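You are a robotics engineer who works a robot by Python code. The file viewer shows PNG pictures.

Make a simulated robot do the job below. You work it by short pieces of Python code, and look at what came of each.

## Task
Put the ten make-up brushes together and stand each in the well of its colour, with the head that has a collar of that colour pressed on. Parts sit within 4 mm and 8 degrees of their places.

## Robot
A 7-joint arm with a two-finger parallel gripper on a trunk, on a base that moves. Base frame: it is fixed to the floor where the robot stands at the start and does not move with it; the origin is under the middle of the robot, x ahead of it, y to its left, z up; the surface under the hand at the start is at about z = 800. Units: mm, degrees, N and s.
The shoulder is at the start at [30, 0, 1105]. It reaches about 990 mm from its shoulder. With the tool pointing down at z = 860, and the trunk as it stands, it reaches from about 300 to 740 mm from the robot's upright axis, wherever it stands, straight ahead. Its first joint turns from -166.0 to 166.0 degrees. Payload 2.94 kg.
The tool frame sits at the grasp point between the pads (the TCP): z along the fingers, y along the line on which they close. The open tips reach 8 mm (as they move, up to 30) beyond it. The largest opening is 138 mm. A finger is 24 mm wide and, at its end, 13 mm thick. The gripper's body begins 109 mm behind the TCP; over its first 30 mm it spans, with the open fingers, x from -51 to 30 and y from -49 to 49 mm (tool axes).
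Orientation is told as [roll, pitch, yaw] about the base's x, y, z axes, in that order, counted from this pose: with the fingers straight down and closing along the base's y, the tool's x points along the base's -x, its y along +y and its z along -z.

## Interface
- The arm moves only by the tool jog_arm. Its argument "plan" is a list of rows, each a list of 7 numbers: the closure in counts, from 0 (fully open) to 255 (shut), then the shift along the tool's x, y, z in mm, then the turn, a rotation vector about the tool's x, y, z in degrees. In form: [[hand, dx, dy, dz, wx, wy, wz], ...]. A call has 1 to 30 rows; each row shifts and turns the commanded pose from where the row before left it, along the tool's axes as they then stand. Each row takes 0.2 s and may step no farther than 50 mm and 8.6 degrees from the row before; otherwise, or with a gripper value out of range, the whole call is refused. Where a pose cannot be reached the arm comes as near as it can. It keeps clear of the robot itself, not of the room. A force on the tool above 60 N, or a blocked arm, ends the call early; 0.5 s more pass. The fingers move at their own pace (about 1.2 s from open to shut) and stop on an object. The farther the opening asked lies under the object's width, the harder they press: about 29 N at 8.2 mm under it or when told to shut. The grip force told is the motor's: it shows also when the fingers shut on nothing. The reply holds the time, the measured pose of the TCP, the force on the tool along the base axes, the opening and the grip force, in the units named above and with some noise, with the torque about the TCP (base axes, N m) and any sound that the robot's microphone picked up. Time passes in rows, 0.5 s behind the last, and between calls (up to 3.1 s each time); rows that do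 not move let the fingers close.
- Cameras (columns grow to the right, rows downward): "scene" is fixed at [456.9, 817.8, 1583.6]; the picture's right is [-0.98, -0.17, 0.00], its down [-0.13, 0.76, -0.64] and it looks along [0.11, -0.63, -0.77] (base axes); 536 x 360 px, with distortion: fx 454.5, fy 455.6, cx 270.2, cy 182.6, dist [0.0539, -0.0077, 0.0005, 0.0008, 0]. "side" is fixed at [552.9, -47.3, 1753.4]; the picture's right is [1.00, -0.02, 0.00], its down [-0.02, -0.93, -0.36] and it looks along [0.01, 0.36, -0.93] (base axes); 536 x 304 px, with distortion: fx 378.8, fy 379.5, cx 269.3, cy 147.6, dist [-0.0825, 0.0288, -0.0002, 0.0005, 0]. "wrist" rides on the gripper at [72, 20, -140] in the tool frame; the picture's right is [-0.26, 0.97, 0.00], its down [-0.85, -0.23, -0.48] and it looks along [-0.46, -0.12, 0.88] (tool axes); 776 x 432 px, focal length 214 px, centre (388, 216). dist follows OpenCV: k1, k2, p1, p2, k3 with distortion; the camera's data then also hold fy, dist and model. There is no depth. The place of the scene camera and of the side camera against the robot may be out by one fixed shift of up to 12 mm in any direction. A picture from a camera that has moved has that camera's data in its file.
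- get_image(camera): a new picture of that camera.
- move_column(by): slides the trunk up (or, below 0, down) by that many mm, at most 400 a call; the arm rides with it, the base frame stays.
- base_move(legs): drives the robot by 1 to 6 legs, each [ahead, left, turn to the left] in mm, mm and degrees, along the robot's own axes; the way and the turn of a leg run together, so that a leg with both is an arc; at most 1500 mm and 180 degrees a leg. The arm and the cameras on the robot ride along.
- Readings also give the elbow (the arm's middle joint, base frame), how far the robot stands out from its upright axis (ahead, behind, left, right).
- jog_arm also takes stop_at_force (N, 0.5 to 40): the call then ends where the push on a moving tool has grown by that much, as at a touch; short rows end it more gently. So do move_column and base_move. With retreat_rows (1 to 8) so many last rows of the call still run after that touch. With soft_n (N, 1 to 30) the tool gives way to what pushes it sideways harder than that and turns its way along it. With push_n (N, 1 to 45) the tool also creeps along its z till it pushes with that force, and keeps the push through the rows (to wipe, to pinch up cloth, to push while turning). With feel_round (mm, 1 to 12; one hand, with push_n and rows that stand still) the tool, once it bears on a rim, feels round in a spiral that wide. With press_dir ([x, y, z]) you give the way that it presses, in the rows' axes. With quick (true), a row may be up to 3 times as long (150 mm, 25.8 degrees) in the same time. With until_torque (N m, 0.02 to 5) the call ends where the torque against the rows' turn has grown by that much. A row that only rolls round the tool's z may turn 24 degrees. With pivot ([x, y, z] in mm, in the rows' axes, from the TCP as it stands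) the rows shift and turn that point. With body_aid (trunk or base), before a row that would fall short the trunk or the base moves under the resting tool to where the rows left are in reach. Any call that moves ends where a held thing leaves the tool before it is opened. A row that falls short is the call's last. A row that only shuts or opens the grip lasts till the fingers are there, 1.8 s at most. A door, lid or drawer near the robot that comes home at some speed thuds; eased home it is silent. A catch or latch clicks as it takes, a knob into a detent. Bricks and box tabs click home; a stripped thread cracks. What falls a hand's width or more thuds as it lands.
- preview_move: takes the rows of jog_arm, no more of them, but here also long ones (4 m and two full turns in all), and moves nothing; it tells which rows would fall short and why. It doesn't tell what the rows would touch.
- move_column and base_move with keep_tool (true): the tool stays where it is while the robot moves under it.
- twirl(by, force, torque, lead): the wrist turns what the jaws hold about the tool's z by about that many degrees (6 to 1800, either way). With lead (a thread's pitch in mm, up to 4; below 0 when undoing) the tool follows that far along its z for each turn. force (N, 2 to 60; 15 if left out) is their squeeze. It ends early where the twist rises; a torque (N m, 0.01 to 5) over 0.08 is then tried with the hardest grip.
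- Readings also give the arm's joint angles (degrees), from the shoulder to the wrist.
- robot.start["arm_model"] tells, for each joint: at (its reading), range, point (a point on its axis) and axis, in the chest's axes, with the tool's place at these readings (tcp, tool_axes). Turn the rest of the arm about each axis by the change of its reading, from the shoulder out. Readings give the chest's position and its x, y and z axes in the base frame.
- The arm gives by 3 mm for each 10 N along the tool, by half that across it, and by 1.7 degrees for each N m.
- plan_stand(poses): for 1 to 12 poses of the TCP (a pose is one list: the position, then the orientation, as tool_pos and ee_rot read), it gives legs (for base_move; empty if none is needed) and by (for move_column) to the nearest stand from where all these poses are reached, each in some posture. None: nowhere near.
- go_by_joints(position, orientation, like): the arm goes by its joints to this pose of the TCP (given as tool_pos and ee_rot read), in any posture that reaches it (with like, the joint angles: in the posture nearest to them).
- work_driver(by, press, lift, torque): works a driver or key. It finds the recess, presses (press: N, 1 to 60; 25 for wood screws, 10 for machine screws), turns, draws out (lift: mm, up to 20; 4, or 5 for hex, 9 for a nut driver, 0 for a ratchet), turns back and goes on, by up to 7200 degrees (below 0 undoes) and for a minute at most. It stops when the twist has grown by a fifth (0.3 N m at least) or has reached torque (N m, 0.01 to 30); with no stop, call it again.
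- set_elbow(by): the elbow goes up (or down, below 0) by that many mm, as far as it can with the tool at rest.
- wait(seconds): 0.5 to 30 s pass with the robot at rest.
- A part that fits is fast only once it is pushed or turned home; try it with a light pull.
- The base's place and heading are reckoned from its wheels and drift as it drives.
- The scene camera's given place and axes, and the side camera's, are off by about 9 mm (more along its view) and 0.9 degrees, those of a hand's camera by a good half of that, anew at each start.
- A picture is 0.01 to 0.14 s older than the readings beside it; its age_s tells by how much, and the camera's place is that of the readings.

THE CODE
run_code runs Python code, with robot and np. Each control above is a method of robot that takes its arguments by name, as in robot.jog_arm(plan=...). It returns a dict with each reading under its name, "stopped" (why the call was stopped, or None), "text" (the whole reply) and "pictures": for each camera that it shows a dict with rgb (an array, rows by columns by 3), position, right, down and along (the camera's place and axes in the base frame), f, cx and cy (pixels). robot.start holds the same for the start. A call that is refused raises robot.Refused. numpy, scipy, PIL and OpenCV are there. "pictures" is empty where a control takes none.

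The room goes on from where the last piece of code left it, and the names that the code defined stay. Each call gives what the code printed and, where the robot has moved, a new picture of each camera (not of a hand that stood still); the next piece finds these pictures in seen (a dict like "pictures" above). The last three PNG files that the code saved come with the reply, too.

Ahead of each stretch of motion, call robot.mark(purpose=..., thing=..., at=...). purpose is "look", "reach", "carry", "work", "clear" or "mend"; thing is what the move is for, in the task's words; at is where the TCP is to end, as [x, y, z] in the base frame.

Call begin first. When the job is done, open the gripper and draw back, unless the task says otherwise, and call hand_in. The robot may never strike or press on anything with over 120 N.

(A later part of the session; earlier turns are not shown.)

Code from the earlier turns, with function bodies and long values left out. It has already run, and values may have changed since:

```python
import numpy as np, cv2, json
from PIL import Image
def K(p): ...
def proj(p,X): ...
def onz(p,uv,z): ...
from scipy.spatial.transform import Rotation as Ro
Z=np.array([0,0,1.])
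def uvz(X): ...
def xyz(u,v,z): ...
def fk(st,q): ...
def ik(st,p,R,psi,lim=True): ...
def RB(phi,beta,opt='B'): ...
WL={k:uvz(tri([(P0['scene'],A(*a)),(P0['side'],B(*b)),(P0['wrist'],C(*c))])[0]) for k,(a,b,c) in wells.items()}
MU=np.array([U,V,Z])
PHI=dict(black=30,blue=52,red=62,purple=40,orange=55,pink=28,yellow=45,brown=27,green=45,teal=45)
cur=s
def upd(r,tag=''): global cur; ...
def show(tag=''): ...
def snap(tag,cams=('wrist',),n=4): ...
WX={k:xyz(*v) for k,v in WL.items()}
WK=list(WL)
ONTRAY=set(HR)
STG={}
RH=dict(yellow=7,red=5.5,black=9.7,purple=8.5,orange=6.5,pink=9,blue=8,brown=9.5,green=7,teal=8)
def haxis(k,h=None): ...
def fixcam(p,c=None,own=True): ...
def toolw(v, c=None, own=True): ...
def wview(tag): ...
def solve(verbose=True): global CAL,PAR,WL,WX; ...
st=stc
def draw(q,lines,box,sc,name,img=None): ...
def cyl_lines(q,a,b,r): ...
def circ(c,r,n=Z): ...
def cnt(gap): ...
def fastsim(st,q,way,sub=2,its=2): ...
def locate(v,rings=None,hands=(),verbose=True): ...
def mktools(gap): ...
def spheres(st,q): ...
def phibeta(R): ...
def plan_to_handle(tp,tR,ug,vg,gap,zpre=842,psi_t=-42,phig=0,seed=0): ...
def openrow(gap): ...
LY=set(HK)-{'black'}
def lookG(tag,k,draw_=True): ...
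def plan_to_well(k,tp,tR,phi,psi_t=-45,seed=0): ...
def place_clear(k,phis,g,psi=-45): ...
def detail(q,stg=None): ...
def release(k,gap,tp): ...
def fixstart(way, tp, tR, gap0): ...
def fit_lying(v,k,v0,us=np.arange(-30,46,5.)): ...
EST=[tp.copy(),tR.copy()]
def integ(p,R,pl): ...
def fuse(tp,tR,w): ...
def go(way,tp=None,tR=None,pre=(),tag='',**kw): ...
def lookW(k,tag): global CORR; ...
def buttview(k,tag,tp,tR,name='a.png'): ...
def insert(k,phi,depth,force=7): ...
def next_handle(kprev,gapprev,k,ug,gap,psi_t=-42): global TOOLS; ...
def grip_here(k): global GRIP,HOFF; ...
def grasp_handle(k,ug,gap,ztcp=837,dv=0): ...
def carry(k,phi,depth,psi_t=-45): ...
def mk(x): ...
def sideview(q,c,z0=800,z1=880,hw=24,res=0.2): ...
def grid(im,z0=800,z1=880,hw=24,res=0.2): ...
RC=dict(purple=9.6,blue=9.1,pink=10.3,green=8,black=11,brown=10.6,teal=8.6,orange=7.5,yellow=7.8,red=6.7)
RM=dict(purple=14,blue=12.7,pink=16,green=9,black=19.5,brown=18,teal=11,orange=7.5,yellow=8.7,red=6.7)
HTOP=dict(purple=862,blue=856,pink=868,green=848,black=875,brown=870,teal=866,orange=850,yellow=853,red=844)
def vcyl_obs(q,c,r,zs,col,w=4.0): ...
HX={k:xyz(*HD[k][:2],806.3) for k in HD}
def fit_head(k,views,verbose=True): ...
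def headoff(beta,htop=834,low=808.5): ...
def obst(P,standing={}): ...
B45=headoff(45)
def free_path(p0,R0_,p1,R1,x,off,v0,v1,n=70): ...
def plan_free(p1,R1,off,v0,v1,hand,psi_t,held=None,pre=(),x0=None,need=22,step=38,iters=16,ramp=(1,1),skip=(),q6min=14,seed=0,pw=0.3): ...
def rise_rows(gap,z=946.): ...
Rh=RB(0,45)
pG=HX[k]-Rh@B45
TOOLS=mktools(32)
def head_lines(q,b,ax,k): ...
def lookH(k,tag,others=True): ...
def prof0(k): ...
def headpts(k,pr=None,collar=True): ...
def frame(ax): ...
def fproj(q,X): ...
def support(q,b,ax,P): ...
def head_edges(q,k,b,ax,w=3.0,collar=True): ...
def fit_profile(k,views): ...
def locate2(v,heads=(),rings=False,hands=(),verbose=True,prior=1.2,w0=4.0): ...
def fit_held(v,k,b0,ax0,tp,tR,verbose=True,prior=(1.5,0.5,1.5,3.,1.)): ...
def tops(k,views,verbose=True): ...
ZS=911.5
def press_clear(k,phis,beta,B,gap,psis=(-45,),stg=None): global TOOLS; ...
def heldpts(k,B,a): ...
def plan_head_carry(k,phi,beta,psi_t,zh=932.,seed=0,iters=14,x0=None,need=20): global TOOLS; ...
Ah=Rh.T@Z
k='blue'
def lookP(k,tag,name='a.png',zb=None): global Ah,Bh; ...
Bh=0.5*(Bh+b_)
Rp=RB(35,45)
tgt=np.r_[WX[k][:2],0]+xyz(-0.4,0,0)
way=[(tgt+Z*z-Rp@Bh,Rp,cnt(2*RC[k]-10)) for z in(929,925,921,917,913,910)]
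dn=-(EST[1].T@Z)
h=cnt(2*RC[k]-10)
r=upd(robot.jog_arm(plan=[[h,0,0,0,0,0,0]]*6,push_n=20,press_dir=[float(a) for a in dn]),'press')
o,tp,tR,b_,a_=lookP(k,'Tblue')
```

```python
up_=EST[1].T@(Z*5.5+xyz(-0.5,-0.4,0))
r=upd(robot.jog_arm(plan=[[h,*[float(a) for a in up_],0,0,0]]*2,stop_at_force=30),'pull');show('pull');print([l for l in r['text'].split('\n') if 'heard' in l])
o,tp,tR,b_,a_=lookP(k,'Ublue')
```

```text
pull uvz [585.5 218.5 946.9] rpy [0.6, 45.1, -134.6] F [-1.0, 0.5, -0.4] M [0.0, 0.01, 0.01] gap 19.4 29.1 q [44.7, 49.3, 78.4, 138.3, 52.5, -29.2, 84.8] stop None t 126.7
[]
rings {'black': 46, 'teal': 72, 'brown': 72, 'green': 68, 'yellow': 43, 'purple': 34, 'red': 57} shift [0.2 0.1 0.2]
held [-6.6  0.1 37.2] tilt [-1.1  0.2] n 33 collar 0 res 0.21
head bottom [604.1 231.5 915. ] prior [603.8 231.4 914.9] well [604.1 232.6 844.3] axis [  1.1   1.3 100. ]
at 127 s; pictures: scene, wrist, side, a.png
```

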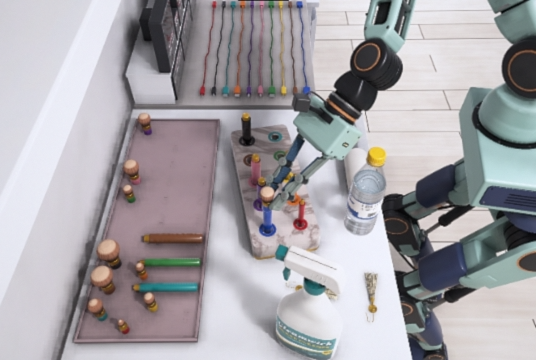

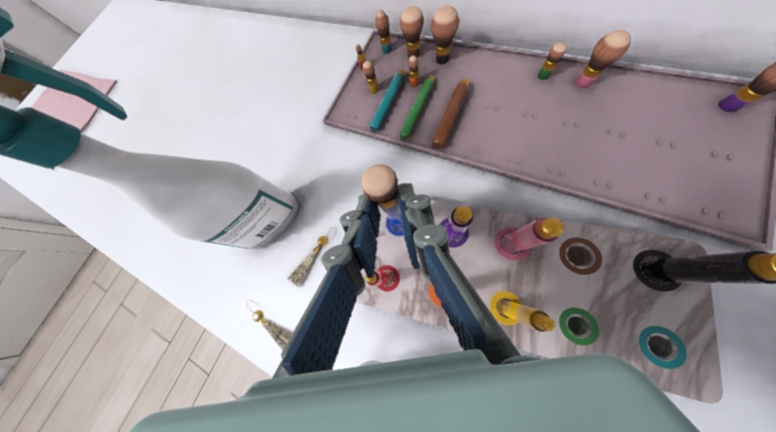

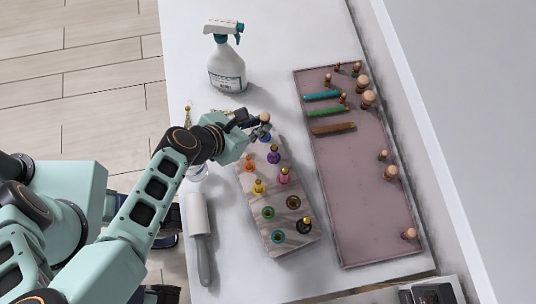

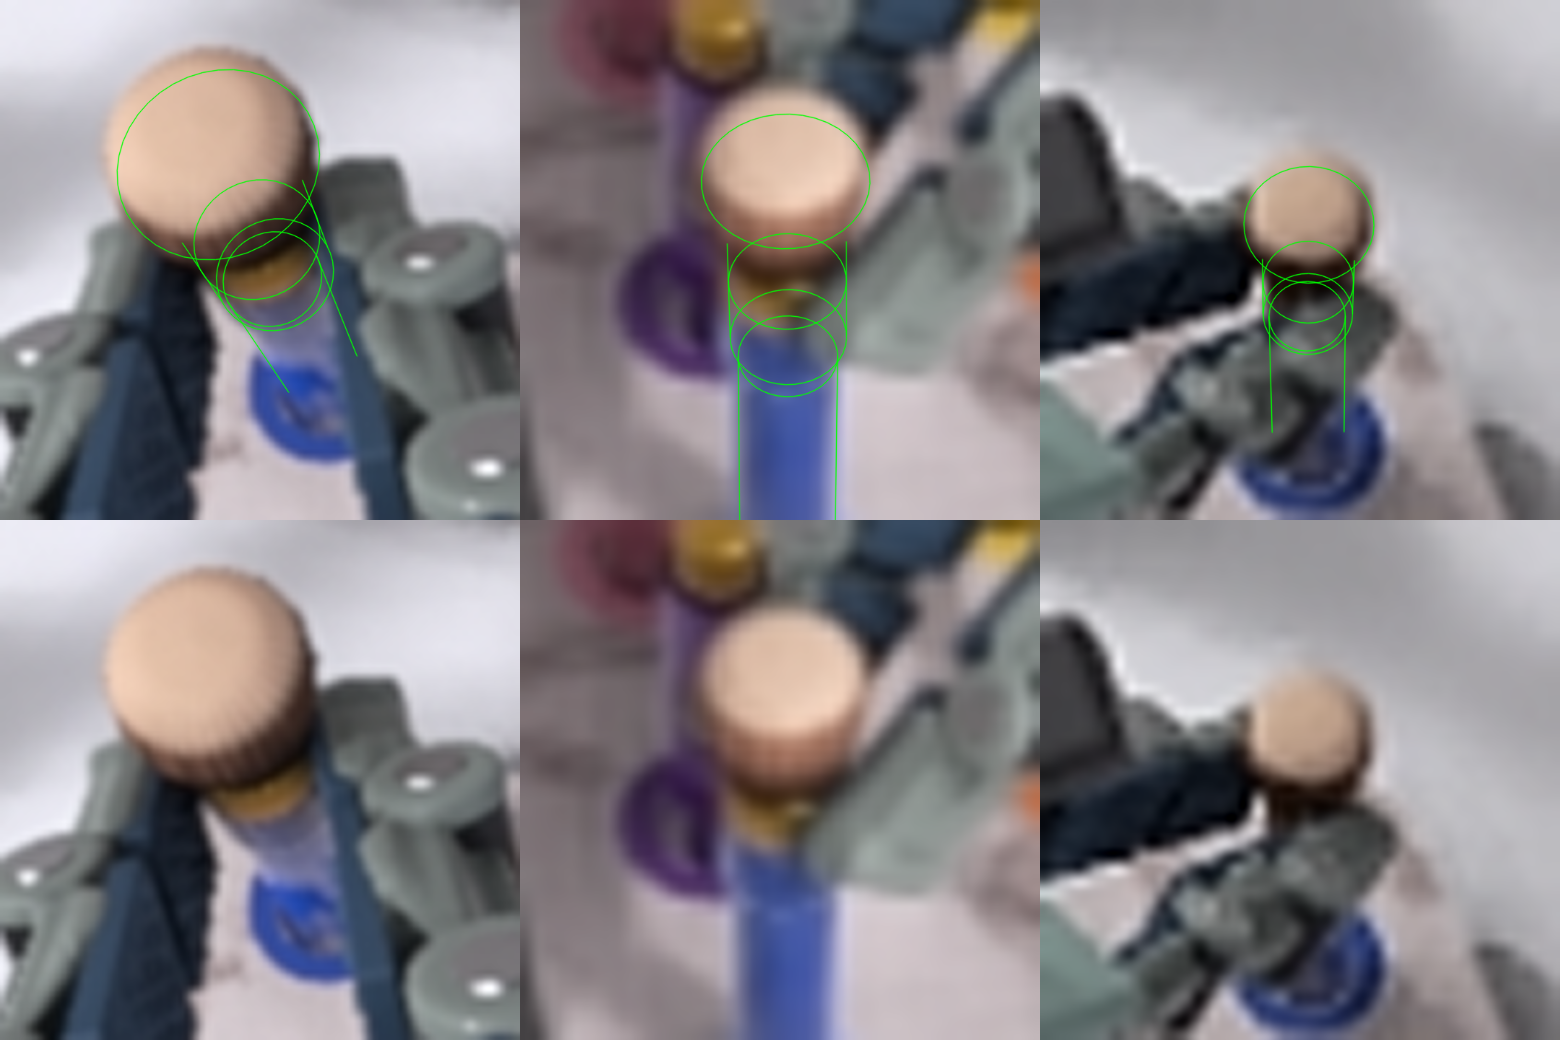

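```python
fuse(tp,tR,1)
def set_release(k,zb,gap):
    global TOOLS
    b=EST[0]+EST[1]@Bh;tgt=np.r_[WX[k][:2],zb];d=tgt-b;d[:2]*=0.6
    r=go([(EST[0]+d,EST[1].copy(),cnt(2*RC[k]-10))],tag='set')
    robot.mark(purpose='clear',thing=k+' brush',at=[float(a) for a in EST[0]-EST[1][:,2]*30])
    r=upd(robot.jog_arm(plan=[openrow(gap)]),'open');show('open');print([l for l in r['text'].split('\n') if 'heard' in l])
    DONE.append(k);STG[k]=(WL[k][:2],RH[k]+0.7,ZS);TOOLS=mktools(gap)
DONE=[]
_obT=obst
def obst(P,standing={}):
    o=_obT(P,standing)
    for k in DONE:
        if k not in standing: continue
        dz=ZS-806.3;zz=P[:,2]-dz;zm=831+0.62*(HTOP[k]-831);rr=np.interp(zz,[831,zm],[RC[k],RM[k]])+0.7
        d=np.stack([np.linalg.norm(P[:,:2]-WL[k][:2],axis=1)-rr,np.maximum(zz-HTOP[k]-1,806.3-zz)],1)
        o['s_'+k]=np.minimum(o['s_'+k],np.linalg.norm(np.maximum(d,0),axis=1)+np.minimum(d.max(1),0))
    return o
set_release('blue',912.0,32)
o=snap('Xblue',('wrist',));v=o['wrist'];tp,tR=locate(v,WK,(),False);b_,a_=fit_held(v,k,Bh,Ah,tp,tR,prior=(2,2,2,1.5,1.5));print(uvz(tp+tR@b_),uvz(tR@a_*100));fuse(tp,tR,0.6)
def grasp_clear(k,phis,beta,B,gap,psis=(-40,)):
    global TOOLS
    TOOLS=mktools(gap);had=k in ONTRAY;ONTRAY.discard(k)
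    for phi in phis:
        R=RB(phi,beta);o=[]
        for psi in psis:
            q=ik(st,HX[k]-R@B,R,psi,False)
            if q is None: o.append('none');continue
            q=q[0];o.append(f'psi {psi} q {q.round()} {detail(q)[:4]}')
        print(phi,' | '.join(o))
    if had: ONTRAY.add(k)
grasp_clear('purple',(-15,-10,-5,0,5,10),45,B45,34)
```

```text
meas-est [-1.  -2.5 -3.3] [-0.3 -0.1  0.3]
set uvz [584.8 218.8 945.7] rpy [0.6, 45.1, -134.3] F [-0.1, 0.7, -0.3] M [0.04, -0.04, 0.0] gap 19.4 29.1 q [44.3, 49.7, 78.1, 138.3, 52.1, -29.6, 85.0] stop None t 127.2
open uvz [584.6 218.7 945.8] rpy [0.5, 45.1, -134.4] F [-0.1, 0.3, -0.4] M [-0.01, -0.01, 0.03] gap 32.5 0.0 q [44.3, 49.7, 78.1, 138.3, 52.1, -29.6, 85.0] stop None t 127.7
[]
held [-6.8  0.1 37.1] tilt [-0. -0.] n 34 collar 0 res 0.21
[603.8 232.6 913.1] [ -0.5   0.5 100. ]
   meas-est [-0.2  0.5  1.1] [-0. -0.  0.]
-15 psi -40 q [  24.   67.   44.   81. -114.   31.  -92.] [(2.1, 'tray', 'tool'), (8.1, 'table', 'tool'), (32.7, 'wall', 'tool'), (58.8, 's_black', 'wrist')]
-10 psi -40 q [  26.   67.   44.   81. -114.   26.  -97.] [(2.1, 'tray', 'tool'), (8.1, 'table', 'tool'), (35.1, 'wall', 'tool'), (60.2, 's_black', 'wrist')]
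-5 psi -40 q [  27.   67.   44.   81. -111.   21. -104.] [(2.1, 'tray', 'tool'), (8.1, 'table', 'tool'), (37.6, 'wall', 'tool'), (61.9, 'monitor', 'tool')]
0 psi -40 q [  29.   67.   44.   80. -105.   17. -115.] [(2.1, 'tray', 'tool'), (8.1, 'table', 'tool'), (40.2, 'wall', 'tool'), (54.1, 'monitor', 'tool')]
5 psi -40 q [  30.   68.   44.   79.  -91.   13. -133.] [(2.1, 'tray', 'tool'), (8.1, 'table', 'tool'), (37.6, 'wall', 'tool'), (46.6, 'monitor', 'tool')]
10 psi -40 q [  31.   68.   43.   77.  -66.   10. -163.] [(2.1, 'tray', 'tool'), (8.1, 'table', 'tool'), (35.1, 'wall', 'tool'), (39.7, 'monitor', 'tool')]
at 128 s; pictures: scene, wrist, side
```

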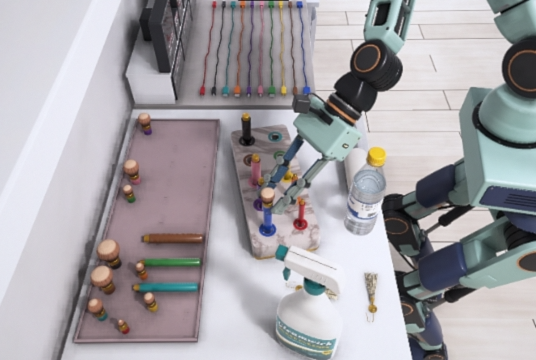

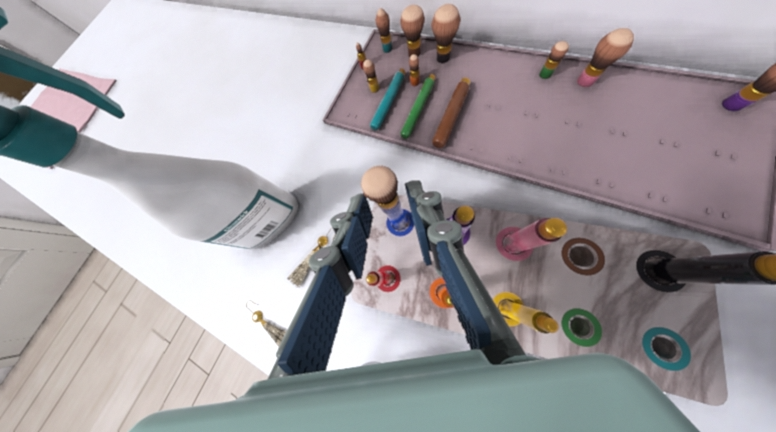

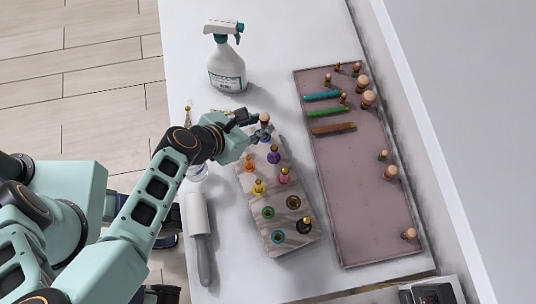

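```python
def plan_to_head(k,phi,beta,B,gap,gapprev,psi_t=-42,back=28,seed=0,iters=14,x0=None,need=20,ret=26):
    global TOOLS,Rh,pG,Bg
    TOOLS=mktools(max(gap,gapprev));Rh=RB(phi,beta);Bg=B.copy();pG=HX[k]-Rh@B
    pre=[(EST[0]-EST[1][:,2]*ret+Z*4,EST[1].copy(),cnt(gapprev))] if ret else []
    return plan_free(pG-Rh[:,2]*back,Rh,np.array([0,0,25.]),Z*14-EST[1][:,2]*6,-Rh[:,2]*14+Z*6,cnt(gap),psi_t,pre=pre,x0=x0 or [0,0,15,0,0,20,0,0,0,0,0],need=need,ramp=(2,2),seed=seed,iters=iters)
way,info=plan_to_head('purple',-10,45,B45,34,32)
print([uvz(p+R@[0,0,29]).round().tolist() for p,R,h in way])
```

```text
cost 55.1 [ -4.3  -6.4  12.7 -10.5  -2.8  22.    2.3   6.1   4.5   0.1   0. ]
0 [571.1 209.8 966.1] w [ 413.  100. 1158.] [ 50.  45.  82. 140.  56. -26.  84.] psi -45 dq 6.0 6 s_blue/tool  err 0.0
3 [628.9 137.4 970.1] w [ 469.   53. 1173.] [ 50.  36.  72. 131.  75. -14.  75.] psi -34 dq 6.0 18 s_pink/tool  err 0.0
6 [705.9  57.1 948. ] w [ 536.    9. 1154.] [ 44.  42.  61. 118.  81. -17.  70.] psi -36 dq 4.0 48 s_black/tool  err 0.0
9 [783.8 -19.1 916.9] w [ 602.  -26. 1119.] [ 38.  52.  54. 104.  75. -23.  75.] psi -39 dq 5.0 48 s_black/tool  err 0.0
12 [858.9 -70.2 857.6] w [ 669.  -37. 1050.] [ 30.  65.  49.  87.  64. -30.  83.] psi -44 dq 6.0 8 h_purple/tool  err 0.0
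13 [(8, -47, -32, 81, 58), (8, -43, -30, 81, 56), (7, -39, -27, 81, 54)] [ 6.  7. 16. 18. 28. 36. 48. 52. 60. 48. 44. 26.  8.] 
[[588.0, 221.0, 946.0], [594.0, 203.0, 961.0], [620.0, 174.0, 955.0], [646.0, 146.0, 948.0], [672.0, 118.0, 941.0], [698.0, 90.0, 934.0], [724.0, 62.0, 926.0], [750.0, 35.0, 917.0], [777.0, 9.0, 906.0], [803.0, -18.0, 895.0], [829.0, -45.0, 883.0], [856.0, -67.0, 865.0], [879.0, -74.0, 837.0]]
at 128 s; pictures: none, as the robot has not moved
```

```python
def fine(way,held=None,skip=()):
    q0=np.array(cur['joint angles']);sq=np.vstack([q0,fastsim(st,q0,way)]);t=np.arange(0,len(way)+1.51,0.125)
    Q=np.stack([np.interp(t,np.arange(len(sq)),sq[:,j]) for j in range(7)],1);res={}
    Qs=np.stack([np.convolve(np.r_[[Q[0,j]]*9,Q[:,j]],np.ones(10)/10,'valid') for j in range(7)],1)
    for nm_,QQ in(('raw',Q),('smooth',Qs)):
        for ti,q in zip(t,QQ):
            P,r_,nm=spheres(st,q)
            for kk,d in obst(P@MU.T,STG).items():
                m=(d-r_).min()
                if m<res.get(kk,(99,))[0]: res[kk]=(round(float(m),1),round(float(ti),1),nm[np.argmin(d-r_)],nm_)
            if held is not None:
                p,R=fk(st,q)[:2]
                for kk,d in obst((p+held[:,:3]@R.T)@MU.T,STG).items():
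                    m=(d-held[:,3]).min()
                    if m<res.get('H:'+kk,(99,))[0]: res['H:'+kk]=(round(float(m),1),round(float(ti),1),nm_)
    out=sorted([(v_[0],kk,*v_[1:]) for kk,v_ in res.items() if v_[0]<28 and kk not in skip]);print(out);return out
way,info=plan_to_head('purple',-10,45,B45,34,32,ret=40)
print([uvz(p+R@[0,0,29]).round().tolist() for p,R,h in way]);fine(way);print(detail(np.array(cur['joint angles'])))
```

```text
cost 56.4 [ -2.7  -9.8  11.9 -10.8  -6.   19.7 -13.5   3.1  -6.2  -0.1   0. ]
0 [562.9 204.1 976. ] w [ 405.   94. 1168.] [ 53.  42.  85. 142.  58. -23.  83.] psi -43 dq 9.0 13 s_blue/tool  err 0.0
3 [616.5 140.  979.6] w [ 451.   86. 1188.] [ 48.  30.  74. 133.  77. -20.  74.] psi -30 dq 6.0 22 s_purple/tool  err 0.0
6 [690.8  68.6 955.9] w [ 522.   83. 1168.] [ 35.  38.  61. 121.  79. -35.  74.] psi -33 dq 5.0 42 s_pink/tool  err 0.0
9 [764.4  -0.6 924.8] w [ 587.   41. 1127.] [ 32.  48.  54. 109.  70. -38.  82.] psi -37 dq 4.0 59 s_black/tool  err 0.0
12 [837.5 -64.2 884.2] w [ 649.  -29. 1078.] [ 32.  61.  51.  93.  66. -32.  83.] psi -43 dq 6.0 24 h_purple/tool  err 0.0
13 [858.9 -70.2 857.6] w [ 669.  -37. 1050.] [ 30.  65.  50.  87.  64. -30.  83.] psi -44 dq 6.0 8 h_purple/tool  err 0.0
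14 [(9, -46, -32, 80, 60), (9, -44, -30, 81, 58), (9, -41, -28, 81, 56)] [13. 20. 18. 22. 23. 27. 42. 52. 57. 59. 44. 43. 25.  8.] 
[[580.0, 216.0, 956.0], [585.0, 199.0, 971.0], [609.0, 172.0, 964.0], [634.0, 146.0, 957.0], [659.0, 120.0, 950.0], [684.0, 93.0, 942.0], [709.0, 67.0, 933.0], [734.0, 42.0, 924.0], [758.0, 18.0, 914.0], [783.0, -5.0, 903.0], [808.0, -28.0, 893.0], [832.0, -51.0, 880.0], [858.0, -68.0, 864.0], [879.0, -74.0, 837.0]]
[(4.7, 's_blue', 1.1, 'tool', 'smooth'), (7.7, 'h_purple', 15.5, 'tool', 'smooth'), (18.4, 's_purple', 0.9, 'tool', 'smooth'), (21.5, 'bottle', 0.1, 'tool', 'smooth'), (21.9, 'tray', 14.0, 'tool', 'raw'), (22.6, 's_pink', 5.1, 'tool', 'raw'), (23.0, 's_red', 0.0, 'tool', 'raw'), (27.9, 'table', 14.0, 'tool', 'raw')]
[(5.4, 's_blue', 'tool'), (18.9, 's_purple', 'tool'), (21.5, 'bottle', 'tool'), (23.0, 's_red', 'tool')]
at 128 s; pictures: none, as the robot has not moved
```

```python
def look_head(k,tag,draw_=True,excl=()):
    o=snap(tag,('wrist',));v=o['wrist'];hs=[h for h in ONTRAY if np.linalg.norm(HX[h]-HX[k])<260 and h not in excl]
    tp,tR=locate2(v,hs,False,[h for h in LY if h in('brown','green')]);print('tcp',uvz(tp),Ro.from_matrix(Rh.T@tR).as_rotvec(degrees=True),'head in tool',tR.T@(HX[k]-tp))
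    if draw_:
        q=fixcam(v);L=[]
        for h in hs: L+=head_lines(q,HX[h],Z,h)
        draw(q,L,(250,110,520,260),5,'a.png')
    return tp,tR
k='purple'
robot.mark(purpose='reach',thing='purple brush head',at=[float(a) for a in pG])
r=go(way,tag='Ppurple');tp,tR=look_head(k,'Ppurple');print(LY)
```

```text
Ppurple uvz [858.2 -69.9 855.2] rpy [0.1, 44.4, 179.8] F [-0.8, 0.5, 0.1] M [-0.02, 0.03, 0.0] gap 33.5 0.0 q [29.6, 65.0, 48.4, 87.1, 65.1, -29.6, 83.3] stop None t 131.5
view shift [ 0.4 -0.1 -0.9] [0.02, -0.1, -0.0] {'pink': (46, 0.38), 'purple': (47, 0.39), 'green': (47, 0.47)}
tcp [858.9 -70.2 854.3] [-0.2 -0.4  0.1] head in tool [-4.8 -0.2 62.7]
{'green', 'brown', 'teal'}
at 132 s; pictures: scene, wrist, side, a.png
```

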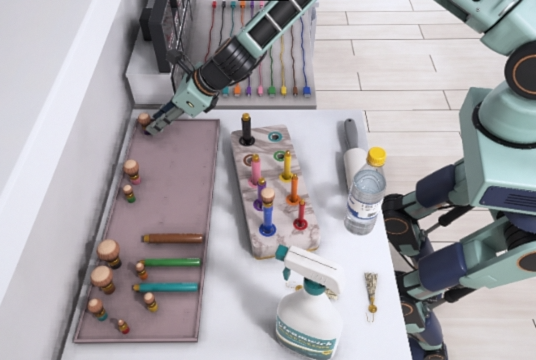

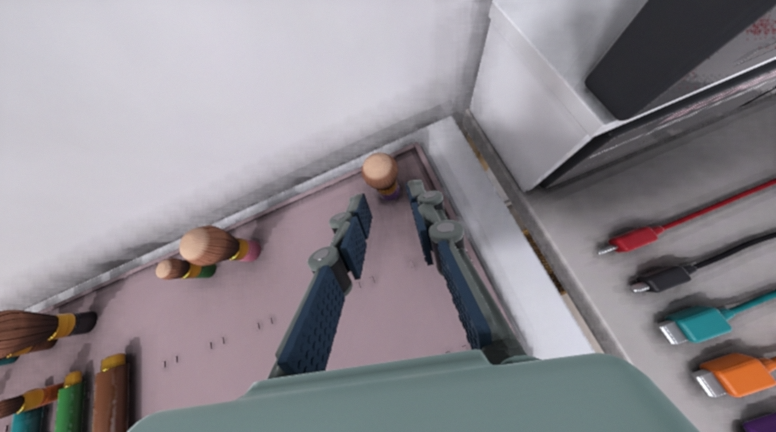

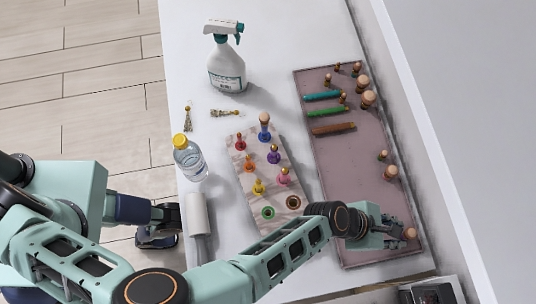

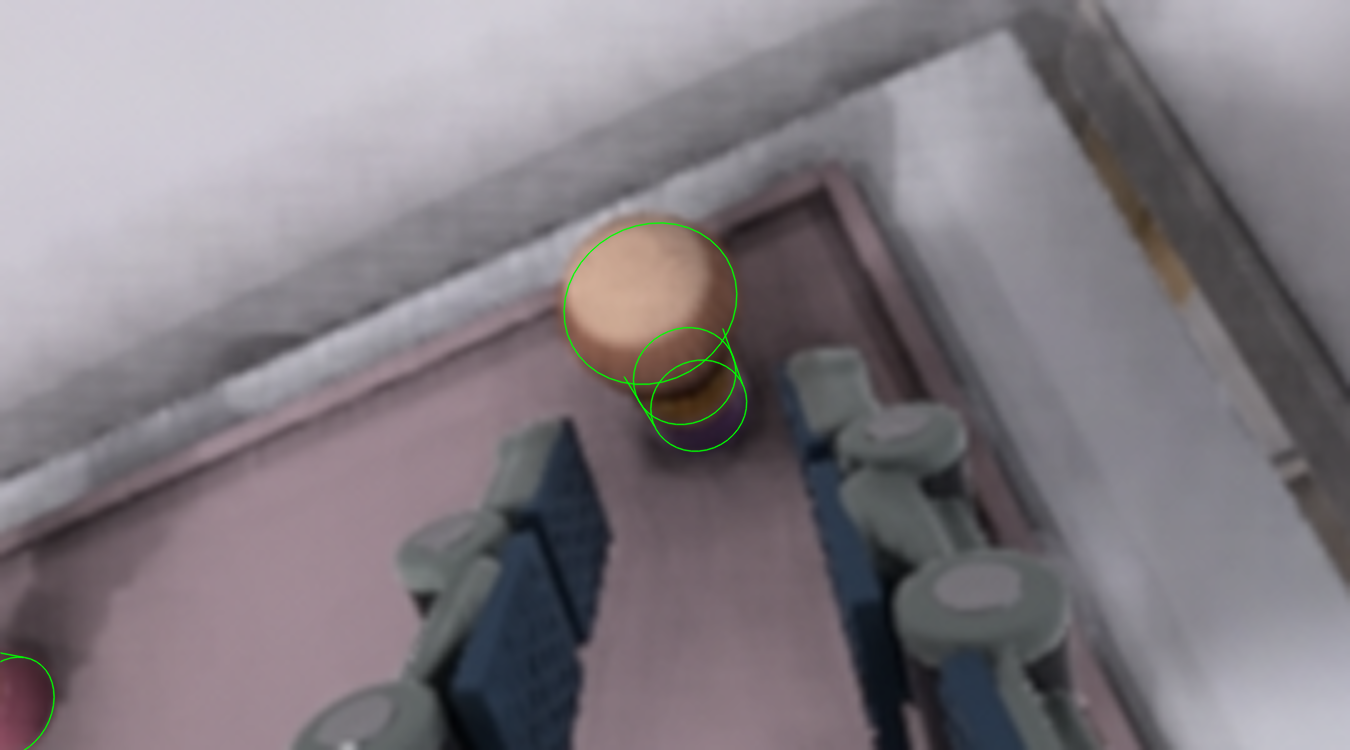

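```python
q=fixcam(wview('Ppurple'))
for px in((830,185),(900,330),(960,440)): print('rim inner',uvz(onz(q,np.array([250+px[0]/5-0.4,110+px[1]/5-0.4]),808.1)))
def grasp_head(k,gap,tp,tR,w=0.85,dz=0.0,close=True):
    global Bh,Ah
    fuse(tp,tR,w);g=pG+Z*dz
    r=go([(g-Rh[:,2]*s,Rh,cnt(gap)) for s in(15,6,0)],tag='in',stop_at_force=5)
    if r is None: return
    tp,tR=look_head(k,'Q'+k);b=tR.T@(HX[k]-tp);fuse(tp,tR,0.7)
    if r['stopped'] or abs(b[1])>2.0 or np.linalg.norm((b-Bg)[[0,2]])>2.6 or not close: print('CHECK');return
    return close_head(k,b)
def close_head(k,b):
    global Bh,Ah
    r=upd(robot.jog_arm(plan=[openrow(2*RC[k]-10)]),'close');show('close');print([l for l in r['text'].split('\n') if 'heard' in l or 'mean' in l])
    tp,tR=look_head(k,'K'+k,False,(k,));b0=0.5*(b+tR.T@(HX[k]-tp));b0[1]=0;Ah=tR.T@Z;Ah[1]=0;Ah/=np.linalg.norm(Ah);v=wview('K'+k)
    b_,a_=fit_held(v,k,b0,Ah,tp,tR,prior=(1.,.5,1.,2.,1.));Bh=b_;print('Bh',Bh,'2RC',2*RC[k]);fuse(tp,tR,0.5)
    q=fixcam(v);draw(q,head_lines(q,tp+tR@b_,tR@a_,k),(330,130,450,240),6,'a.png');return True
ok=grasp_head('purple',29,tp,tR,dz=0.4)
```

```text
rim inner [ 931.  -118.9  808.1]
rim inner [ 895.7 -118.5  808.1]
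rim inner [ 870.7 -119.4  808.1]
   meas-est [ 0.   0.  -3.4] [ 0.   0.4 -0.2]
in uvz [878.3 -72.3 840.8] rpy [-0.1, 45.0, 179.8] F [1.0, -0.3, -0.8] M [0.01, 0.02, -0.03] gap 28.6 0.0 q [28.0, 68.7, 48.3, 81.9, 65.1, -29.1, 81.0] stop None t 133.1
view shift [ 0.3 -0.9 -0.3] [0.03, -0.04, 0.06] {'pink': (42, 0.45), 'purple': (42, 0.48), 'green': (45, 0.35)}
tcp [878.  -72.8 839.7] [-0.1  0.1  0.2] head in tool [-8.5  0.7 38.7]
   meas-est [-0.4  0.9  1.4] [ 0.  -0.1 -0.2]
close uvz [878.2 -72.2 840.9] rpy [-0.1, 45.0, 179.8] F [-0.3, 0.0, -0.2] M [0.01, 0.01, 0.01] gap 21.4 28.5 q [28.0, 68.7, 48.2, 81.9, 65.1, -29.1, 81.1] stop None t 133.8
['mean force: [0.17, 0.46, -0.09]']
view shift [ 0.7  1.3 -1.7] [0.02, -0.0, 0.01] {'pink': (42, 0.38), 'green': (45, 0.29)}
tcp [878.4 -70.5 838.3] [-0.1  0.1  0.2] head in tool [-7.6  3.  37.8]
held [-8.7 -0.1 37.5] tilt [-0.8  0.2] n 35 collar 7 res 0.3
Bh [-8.7 -0.1 37.5] 2RC 19.2
   meas-est [ 0.3  2.5 -0.9] [ 0.  -0.  -0.1]
at 134 s; pictures: scene, wrist, side, a.png
```

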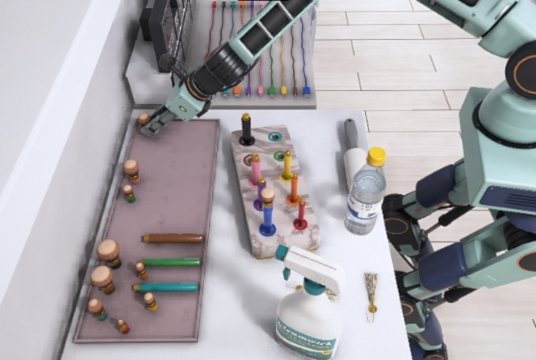

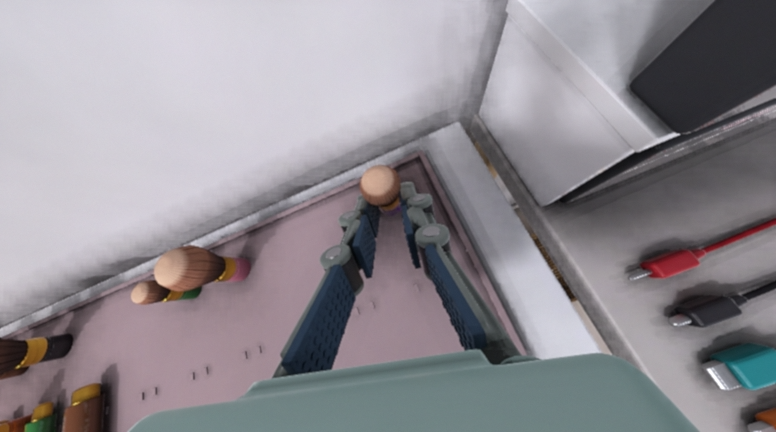

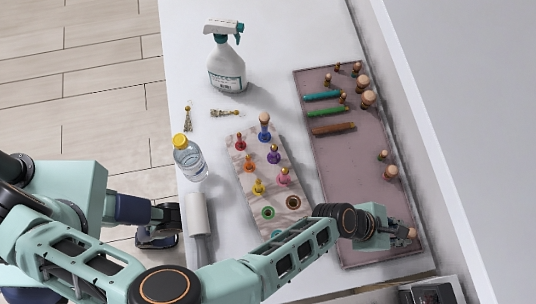

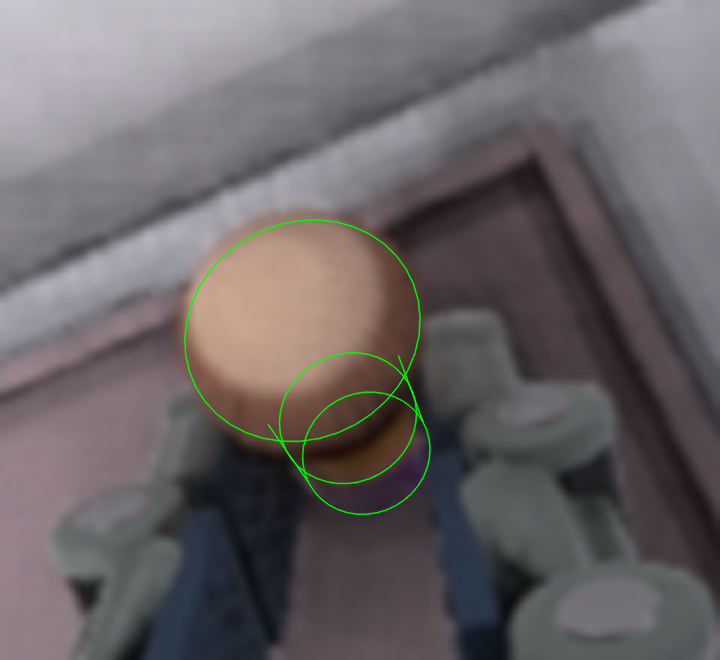

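```python
press_clear('purple',(10,15,20,25,30,35,40),45,Bh,32,(-45,))
```

```text
10 psi -45 q [  40.   46.   77.  141. -126.   49.  -71.] [(17.9, 's_blue', 'tool'), (23.2, 's_pink', 'tool')]
15 psi -45 q [  43.   46.   77.  141. -129.   43.  -76.] [(20.9, 's_blue', 'tool'), (23.3, 's_pink', 'tool')]
20 psi -45 q [  46.   46.   77.  140. -130.   37.  -80.] [(22.5, 's_pink', 'tool'), (22.6, 's_blue', 'tool')]
25 psi -45 q [  49.   46.   77.  140. -131.   31.  -86.] [(21.6, 's_pink', 'tool'), (22.0, 's_blue', 'tool')]
30 psi -45 q [  51.   46.   76.  138. -131.   25.  -92.] [(20.0, 's_pink', 'tool'), (21.9, 's_blue', 'tool')]
35 psi -45 q [  53.   47.   75.  137. -128.   19. -101.] [(18.8, 's_pink', 'tool'), (22.2, 's_blue', 'tool')]
40 psi -45 q [  54.   47.   74.  134. -119.   13. -115.] [(18.1, 's_pink', 'tool'), (22.4, 's_orange', 'tool')]
at 134 s; pictures: none, as the robot has not moved
```

```python
def carry_head(k,phi,beta,psi_t=-45,run=True,**kw):
    global Rp,PHI
    way,info=plan_head_carry(k,phi,beta,psi_t,**kw);Rp=RB(phi,beta);print([uvz(p+R@Bh).round().tolist() for p,R,h in way])
    f=fine(way,heldpts(k,Bh,Ah));bad=[a for a in f if a[0]<11 and not(a[1] in('tray','table','H:tray','H:table') and a[2]<0.8) and a[1] not in('s_'+k,'H:s_'+k)]+[a for a in f if a[0]<2.5 and a[1] in('s_'+k,'H:s_'+k)]
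    if bad or info['dq']>20 or info['spread']>20 or not run: print('CHECK',bad);return way
    return run_carry(k,way)
def run_carry(k,way):
    global LP
    robot.mark(purpose='carry',thing=k+' brush head',at=[float(a) for a in way[-1][0]-Z*20])
    r=go(way,tag='hover');LP=lookP(k,'V'+k)
way=carry_head('purple',20,45)
```

```text
cost 52.6 [  0.8 -11.   14.8   2.7  -8.6   7.3   3.    3.6   4.2   0.   -0. ]
0 [869.4 -66.7 870.6] w [ 680.  -45. 1065.] [ 30.  65.  49.  84.  73. -27.  74.] psi -43 dq 8.0 34 tray/tool (28.8, 'tray') err 0.0
3 [788.9 -10.3 909.5] w [ 607.  -41. 1110.] [ 39.  54.  54. 102.  79. -19.  65.] psi -41 dq 6.0 41 s_black/tool (67.2, 'tray') err 0.0
6 [712.7  57.1 939.1] w [ 535.    5. 1138.] [ 46.  47.  64. 119.  69. -20.  77.] psi -41 dq 5.0 48 s_black/tool (77.4, 'holder') err 0.0
9 [637.3 127.  965.3] w [ 458.   64. 1160.] [ 51.  44.  77. 133.  61. -28.  89.] psi -43 dq 4.0 19 s_pink/tool (20.5, 's_pink') err 0.0
11 [597.2 164.7 964.6] w [ 417.   99. 1157.] [ 49.  44.  81. 140.  56. -35.  96.] psi -44 dq 4.0 12 s_purple/tool (5.1, 's_purple') err 0.0
12 [(8, -45, -36, 79, 56), (8, -44, -35, 80, 56), (8, -42, -34, 80, 55)] [34. 50. 44. 41. 50. 50. 48. 37. 27. 19. 20. 12.] [29. 45. 56. 67. 78. 87. 77. 62. 33. 21. 17.  5.]
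[[889.0, -69.0, 838.0], [863.0, -49.0, 853.0], [835.0, -28.0, 864.0], [808.0, -6.0, 876.0], [782.0, 16.0, 887.0], [756.0, 40.0, 897.0], [731.0, 63.0, 906.0], [706.0, 87.0, 915.0], [681.0, 110.0, 924.0], [656.0, 134.0, 932.0], [631.0, 158.0, 941.0], [616.0, 172.0, 932.0]]
[(-1.9, 'H:tray', 0.0, 'raw'), (3.9, 'tray', 0.0, 'tool', 'raw'), (4.1, 'H:table', 0.0, 'raw'), (5.1, 'H:s_purple', 12.0, 'raw'), (9.9, 'table', 0.0, 'tool', 'raw'), (11.5, 's_purple', 12.0, 'tool', 'raw'), (17.2, 's_pink', 10.4, 'tool', 'raw'), (20.5, 'H:s_pink', 10.0, 'raw'), (24.9, 's_blue', 12.0, 'tool', 'raw')]
hover uvz [592.4 160.6 963.8] rpy [0.0, 45.1, -150.3] F [-0.6, -0.2, 0.0] M [0.02, 0.02, -0.01] gap 21.4 28.9 q [50.6, 44.1, 81.8, 141.0, 54.8, -35.2, 96.2] stop None t 137.4
rings {'black': 43, 'teal': 70, 'brown': 72, 'green': 72, 'orange': 55} shift [-0.5 -0.  -0.8]
held [-9.1 -0.1 37.7] tilt [-1.5 -0.1] n 44 collar 6 res 0.2
head bottom [612.  168.5 930. ] prior [612.2 168.6 930.4] well [616.4 171.8 844.3] axis [  2.4   1.  100. ]
at 137 s; pictures: scene, wrist, side, a.png
```

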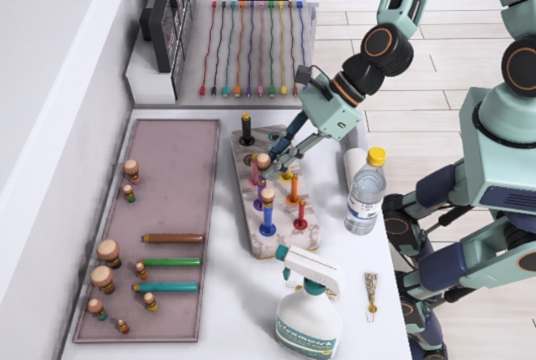

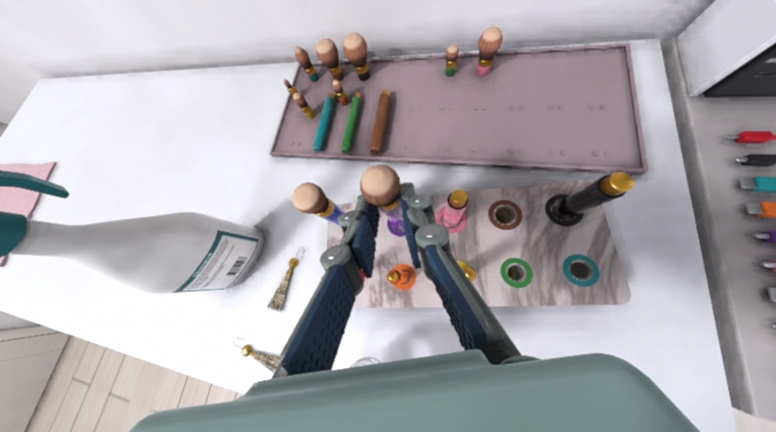

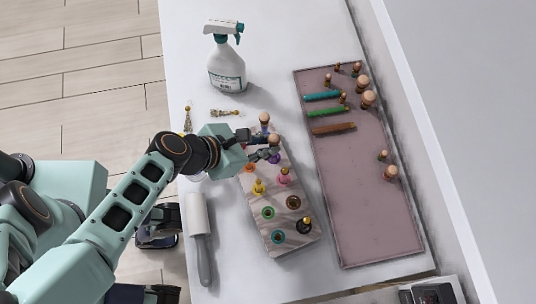

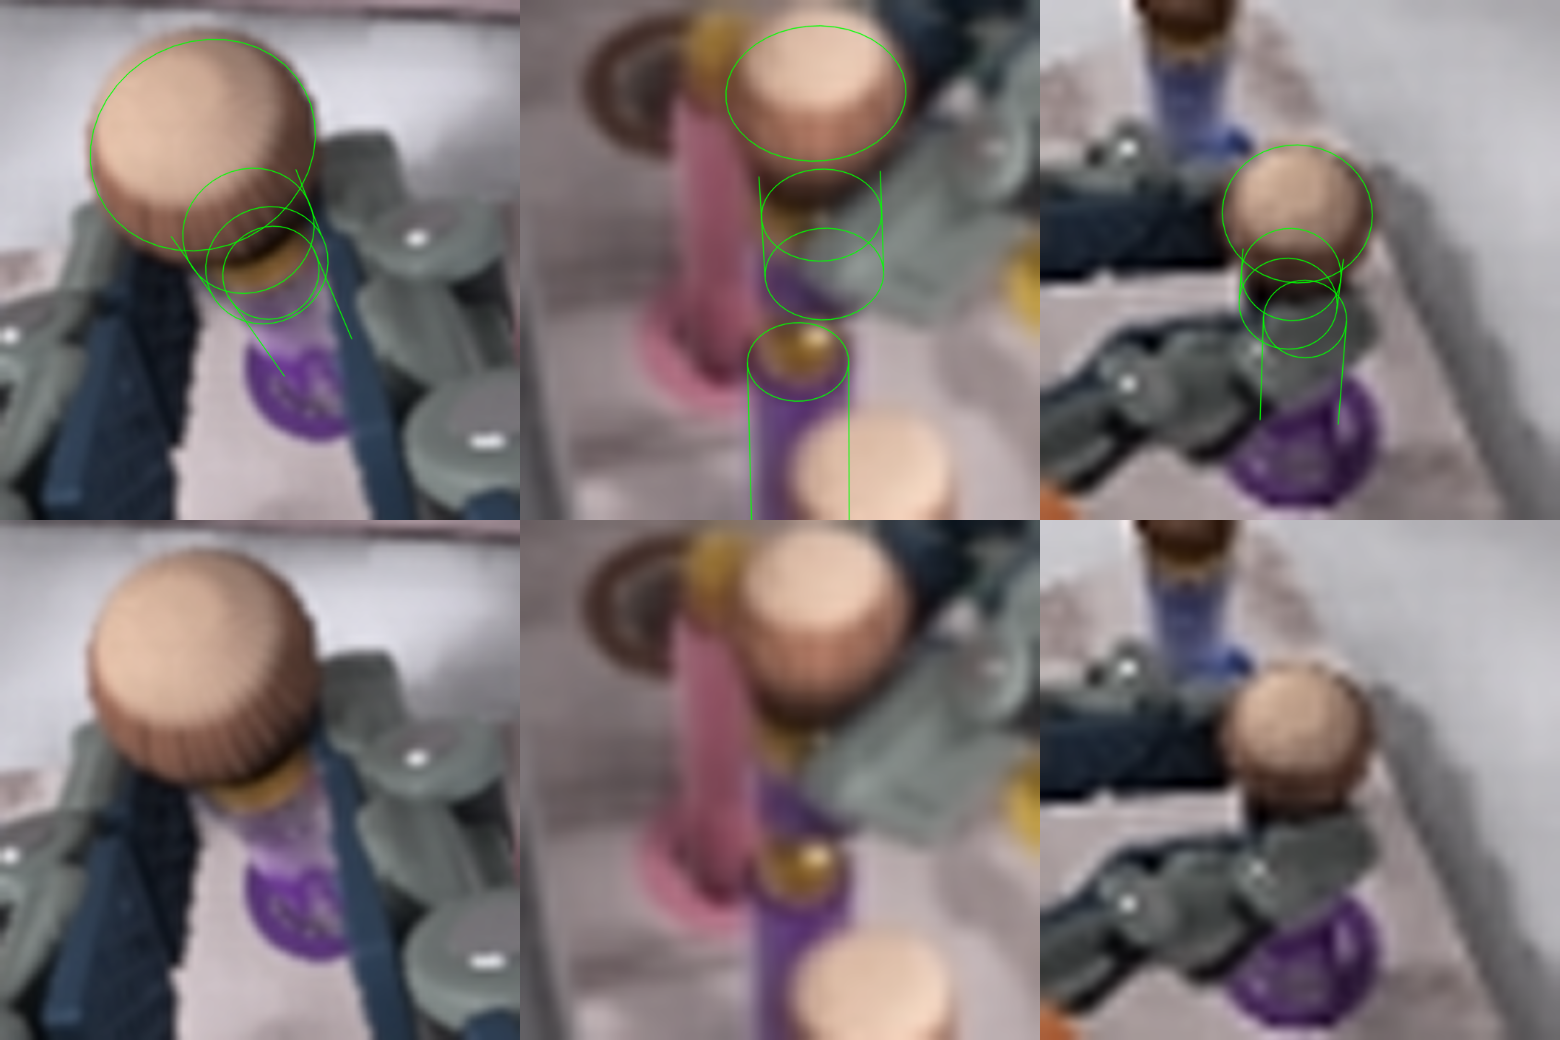

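```python
def heard(r): return [l for l in r['text'].split('\n') if 'heard' in l or 'mean' in l]
def seat(k,off=(0,0),w=0.68,wb=0.4,press=True,force=20):
    global Bh,LP
    o,tp,tR,b_,a_=LP;fuse(tp,tR,w);Bh=(1-wb)*Bh+wb*b_;tgt=np.r_[WX[k][:2],0]+xyz(*off,0);h=cnt(2*RC[k]-10)
    robot.mark(purpose='work',thing=k+' brush head',at=[float(a) for a in tgt+Z*ZS-Rp@Bh])
    z0=(EST[0]+EST[1]@Bh)[2];zs=[min(z0,929.5),926.5,922,918,914,910]
    r=go([(tgt+Z*z-Rp@Bh,Rp,h) for z in zs],tag='seat',stop_at_force=6);print(heard(r))
    LP=lookP(k,'S'+k);o,tp,tR,b_,a_=LP;fuse(tp,tR,1);b=tp+tR@Bh
    if b[2]>921 or np.linalg.norm((b-tgt)[:2])>3 or not press: print('CHECK');return
    return press_home(k,force)
def press_home(k,force=20,n=6):
    global LP
    dn=-(EST[1].T@Z);h=cnt(2*RC[k]-10)
    r=upd(robot.jog_arm(plan=[[h,0,0,0,0,0,0]]*n,push_n=force,press_dir=[float(a) for a in dn]),'press');show('press');print(heard(r))
    LP=lookP(k,'T'+k);fuse(LP[1],LP[2],1);return r
r=seat('purple',(-0.7,0))
```

```text
meas-est [-4.2 -3.2 -1.6] [ 0.1 -0.1 -0.2]
seat uvz [597.9 163.3 958.3] rpy [0.0, 45.1, -150.3] F [0.0, 0.1, 0.5] M [0.01, 0.02, 0.0] gap 21.4 29.0 q [48.8, 45.3, 80.3, 140.3, 53.7, -36.0, 96.5] stop stopped in row 5: the force on the tool changed by as much as was asked; the commanded pose now lies on the row's line, as far along as the tool got t 138.8
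   (stopped; estimate reset to reading)
[]
rings {'black': 44, 'teal': 70, 'brown': 72, 'green': 72, 'orange': 54} shift [ 0.2  0.7 -0.3]
held [-10.9  -0.   35.8] tilt [-4.6 -0.1] n 45 collar 8 res 0.31
head bottom [614.6 170.  924.5] prior [617.2 171.  924.7] well [616.4 171.8 844.3] axis [ 7.6  2.8 99.7]
   meas-est [ 0.1  0.7 -0.9] [0.1 0.  0.2]
CHECK
at 139 s; pictures: scene, wrist, side, a.png
```

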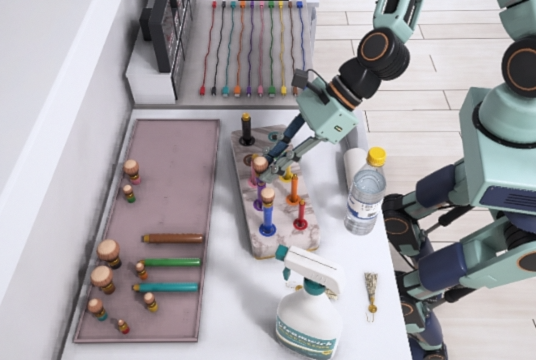

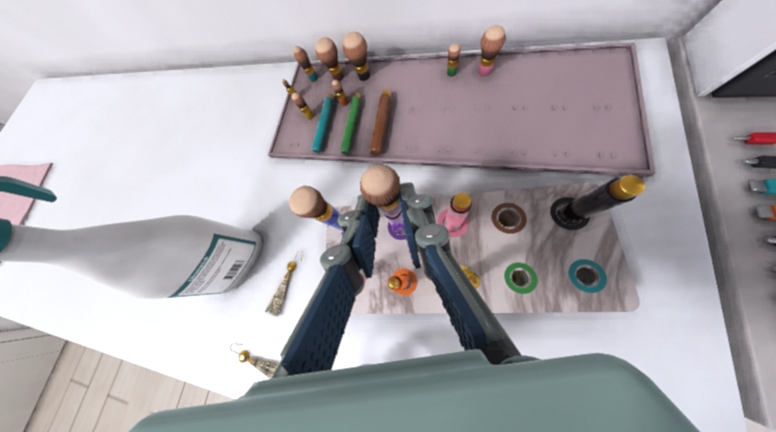

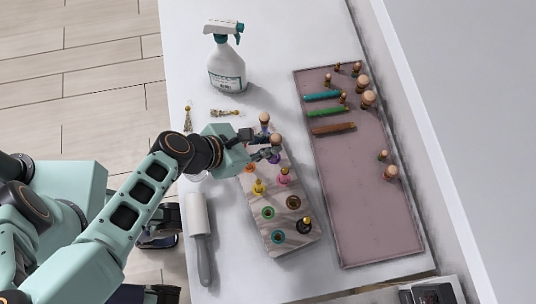

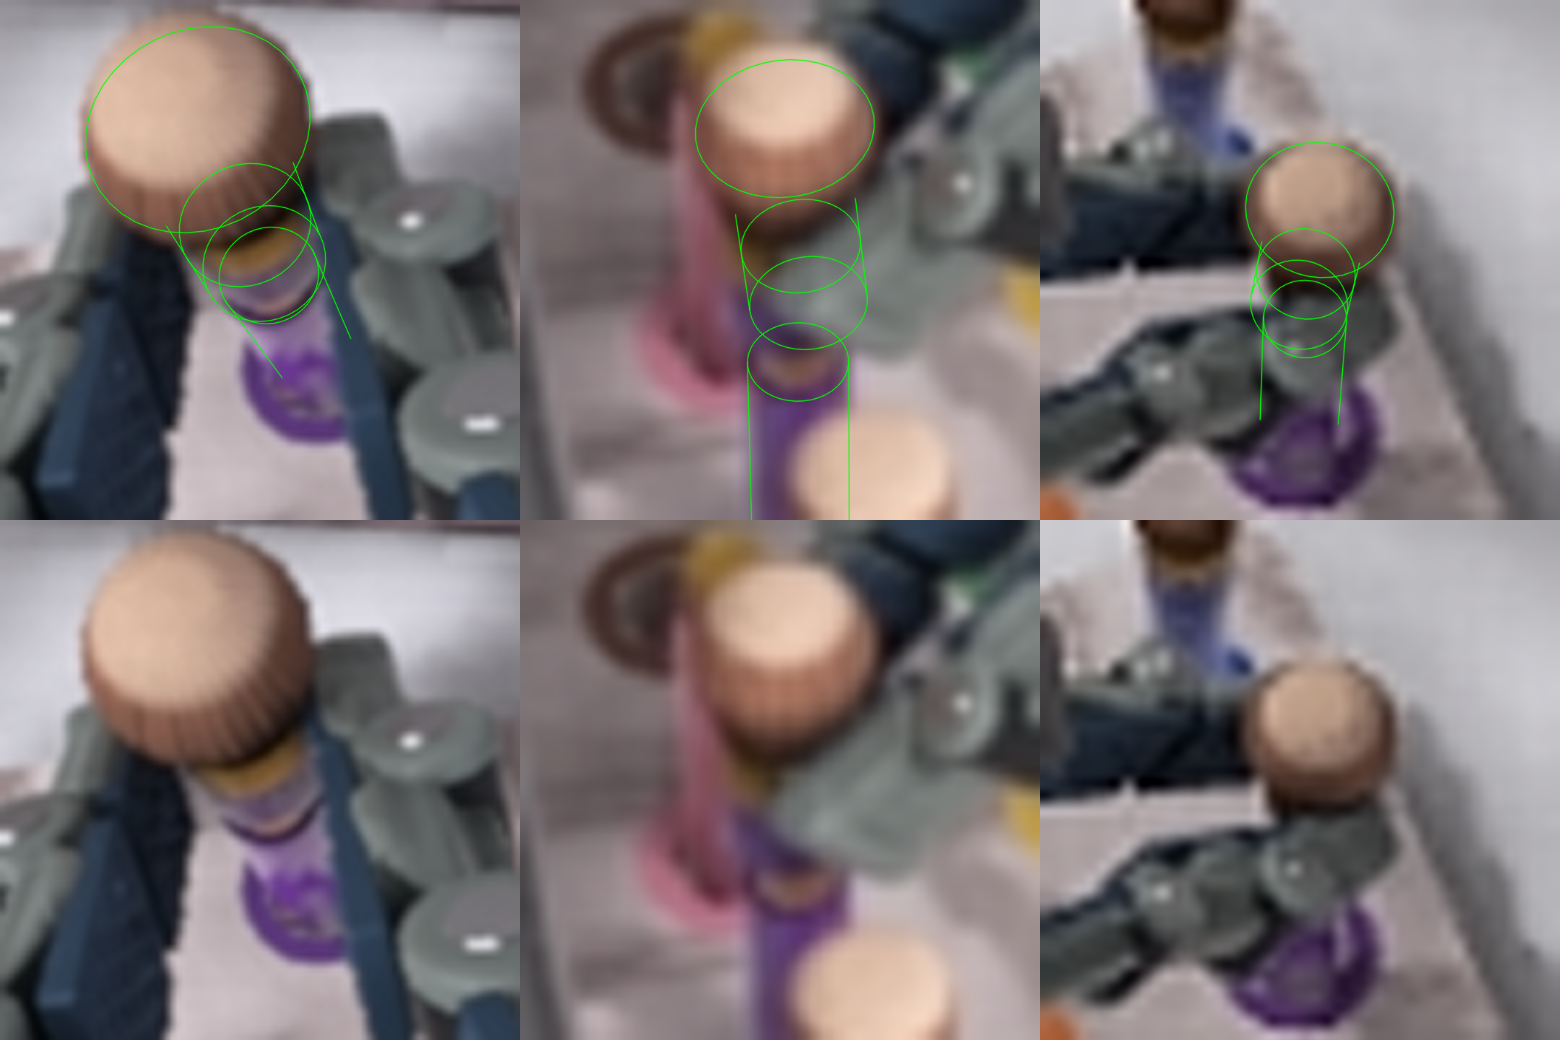

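```python
ims=[]
for tag in('Kpurple','Vpurple','Spurple'):
    v=wview(tag);q=fixcam(v);tp,tR=toolw(v);s0=np.r_[WX[k][:2],ZS]+xyz(-0.6,0,0)
    L=head_lines(q,tp+tR@Bh,tR@Ah,k)[:-1]+([circ(s0,RH[k]),circ(s0,RH[k]-2.3)] if tag[0]!='K' else [])
    ims.append(np.vstack([draw(q,L,(355,160,415,235),8,None),draw(q,[],(355,160,415,235),8,None)]))
Image.fromarray(np.hstack(ims)).save('a.png');print(Bh,Ah)
v=wview('Qblue');q=fixcam(v);c,d,r_=haxis('brown');c0=proj(q,c+d*55)[0].astype(int);
v2=wview('Ryellow');Image.fromarray(v2['rgb']).resize((1552,864),Image.BICUBIC).save('b.png')
```

```text
[-8.9 -0.1 37.6] [ 0.7  0.  -0.7]
at 139 s; pictures: a.png, b.png
```

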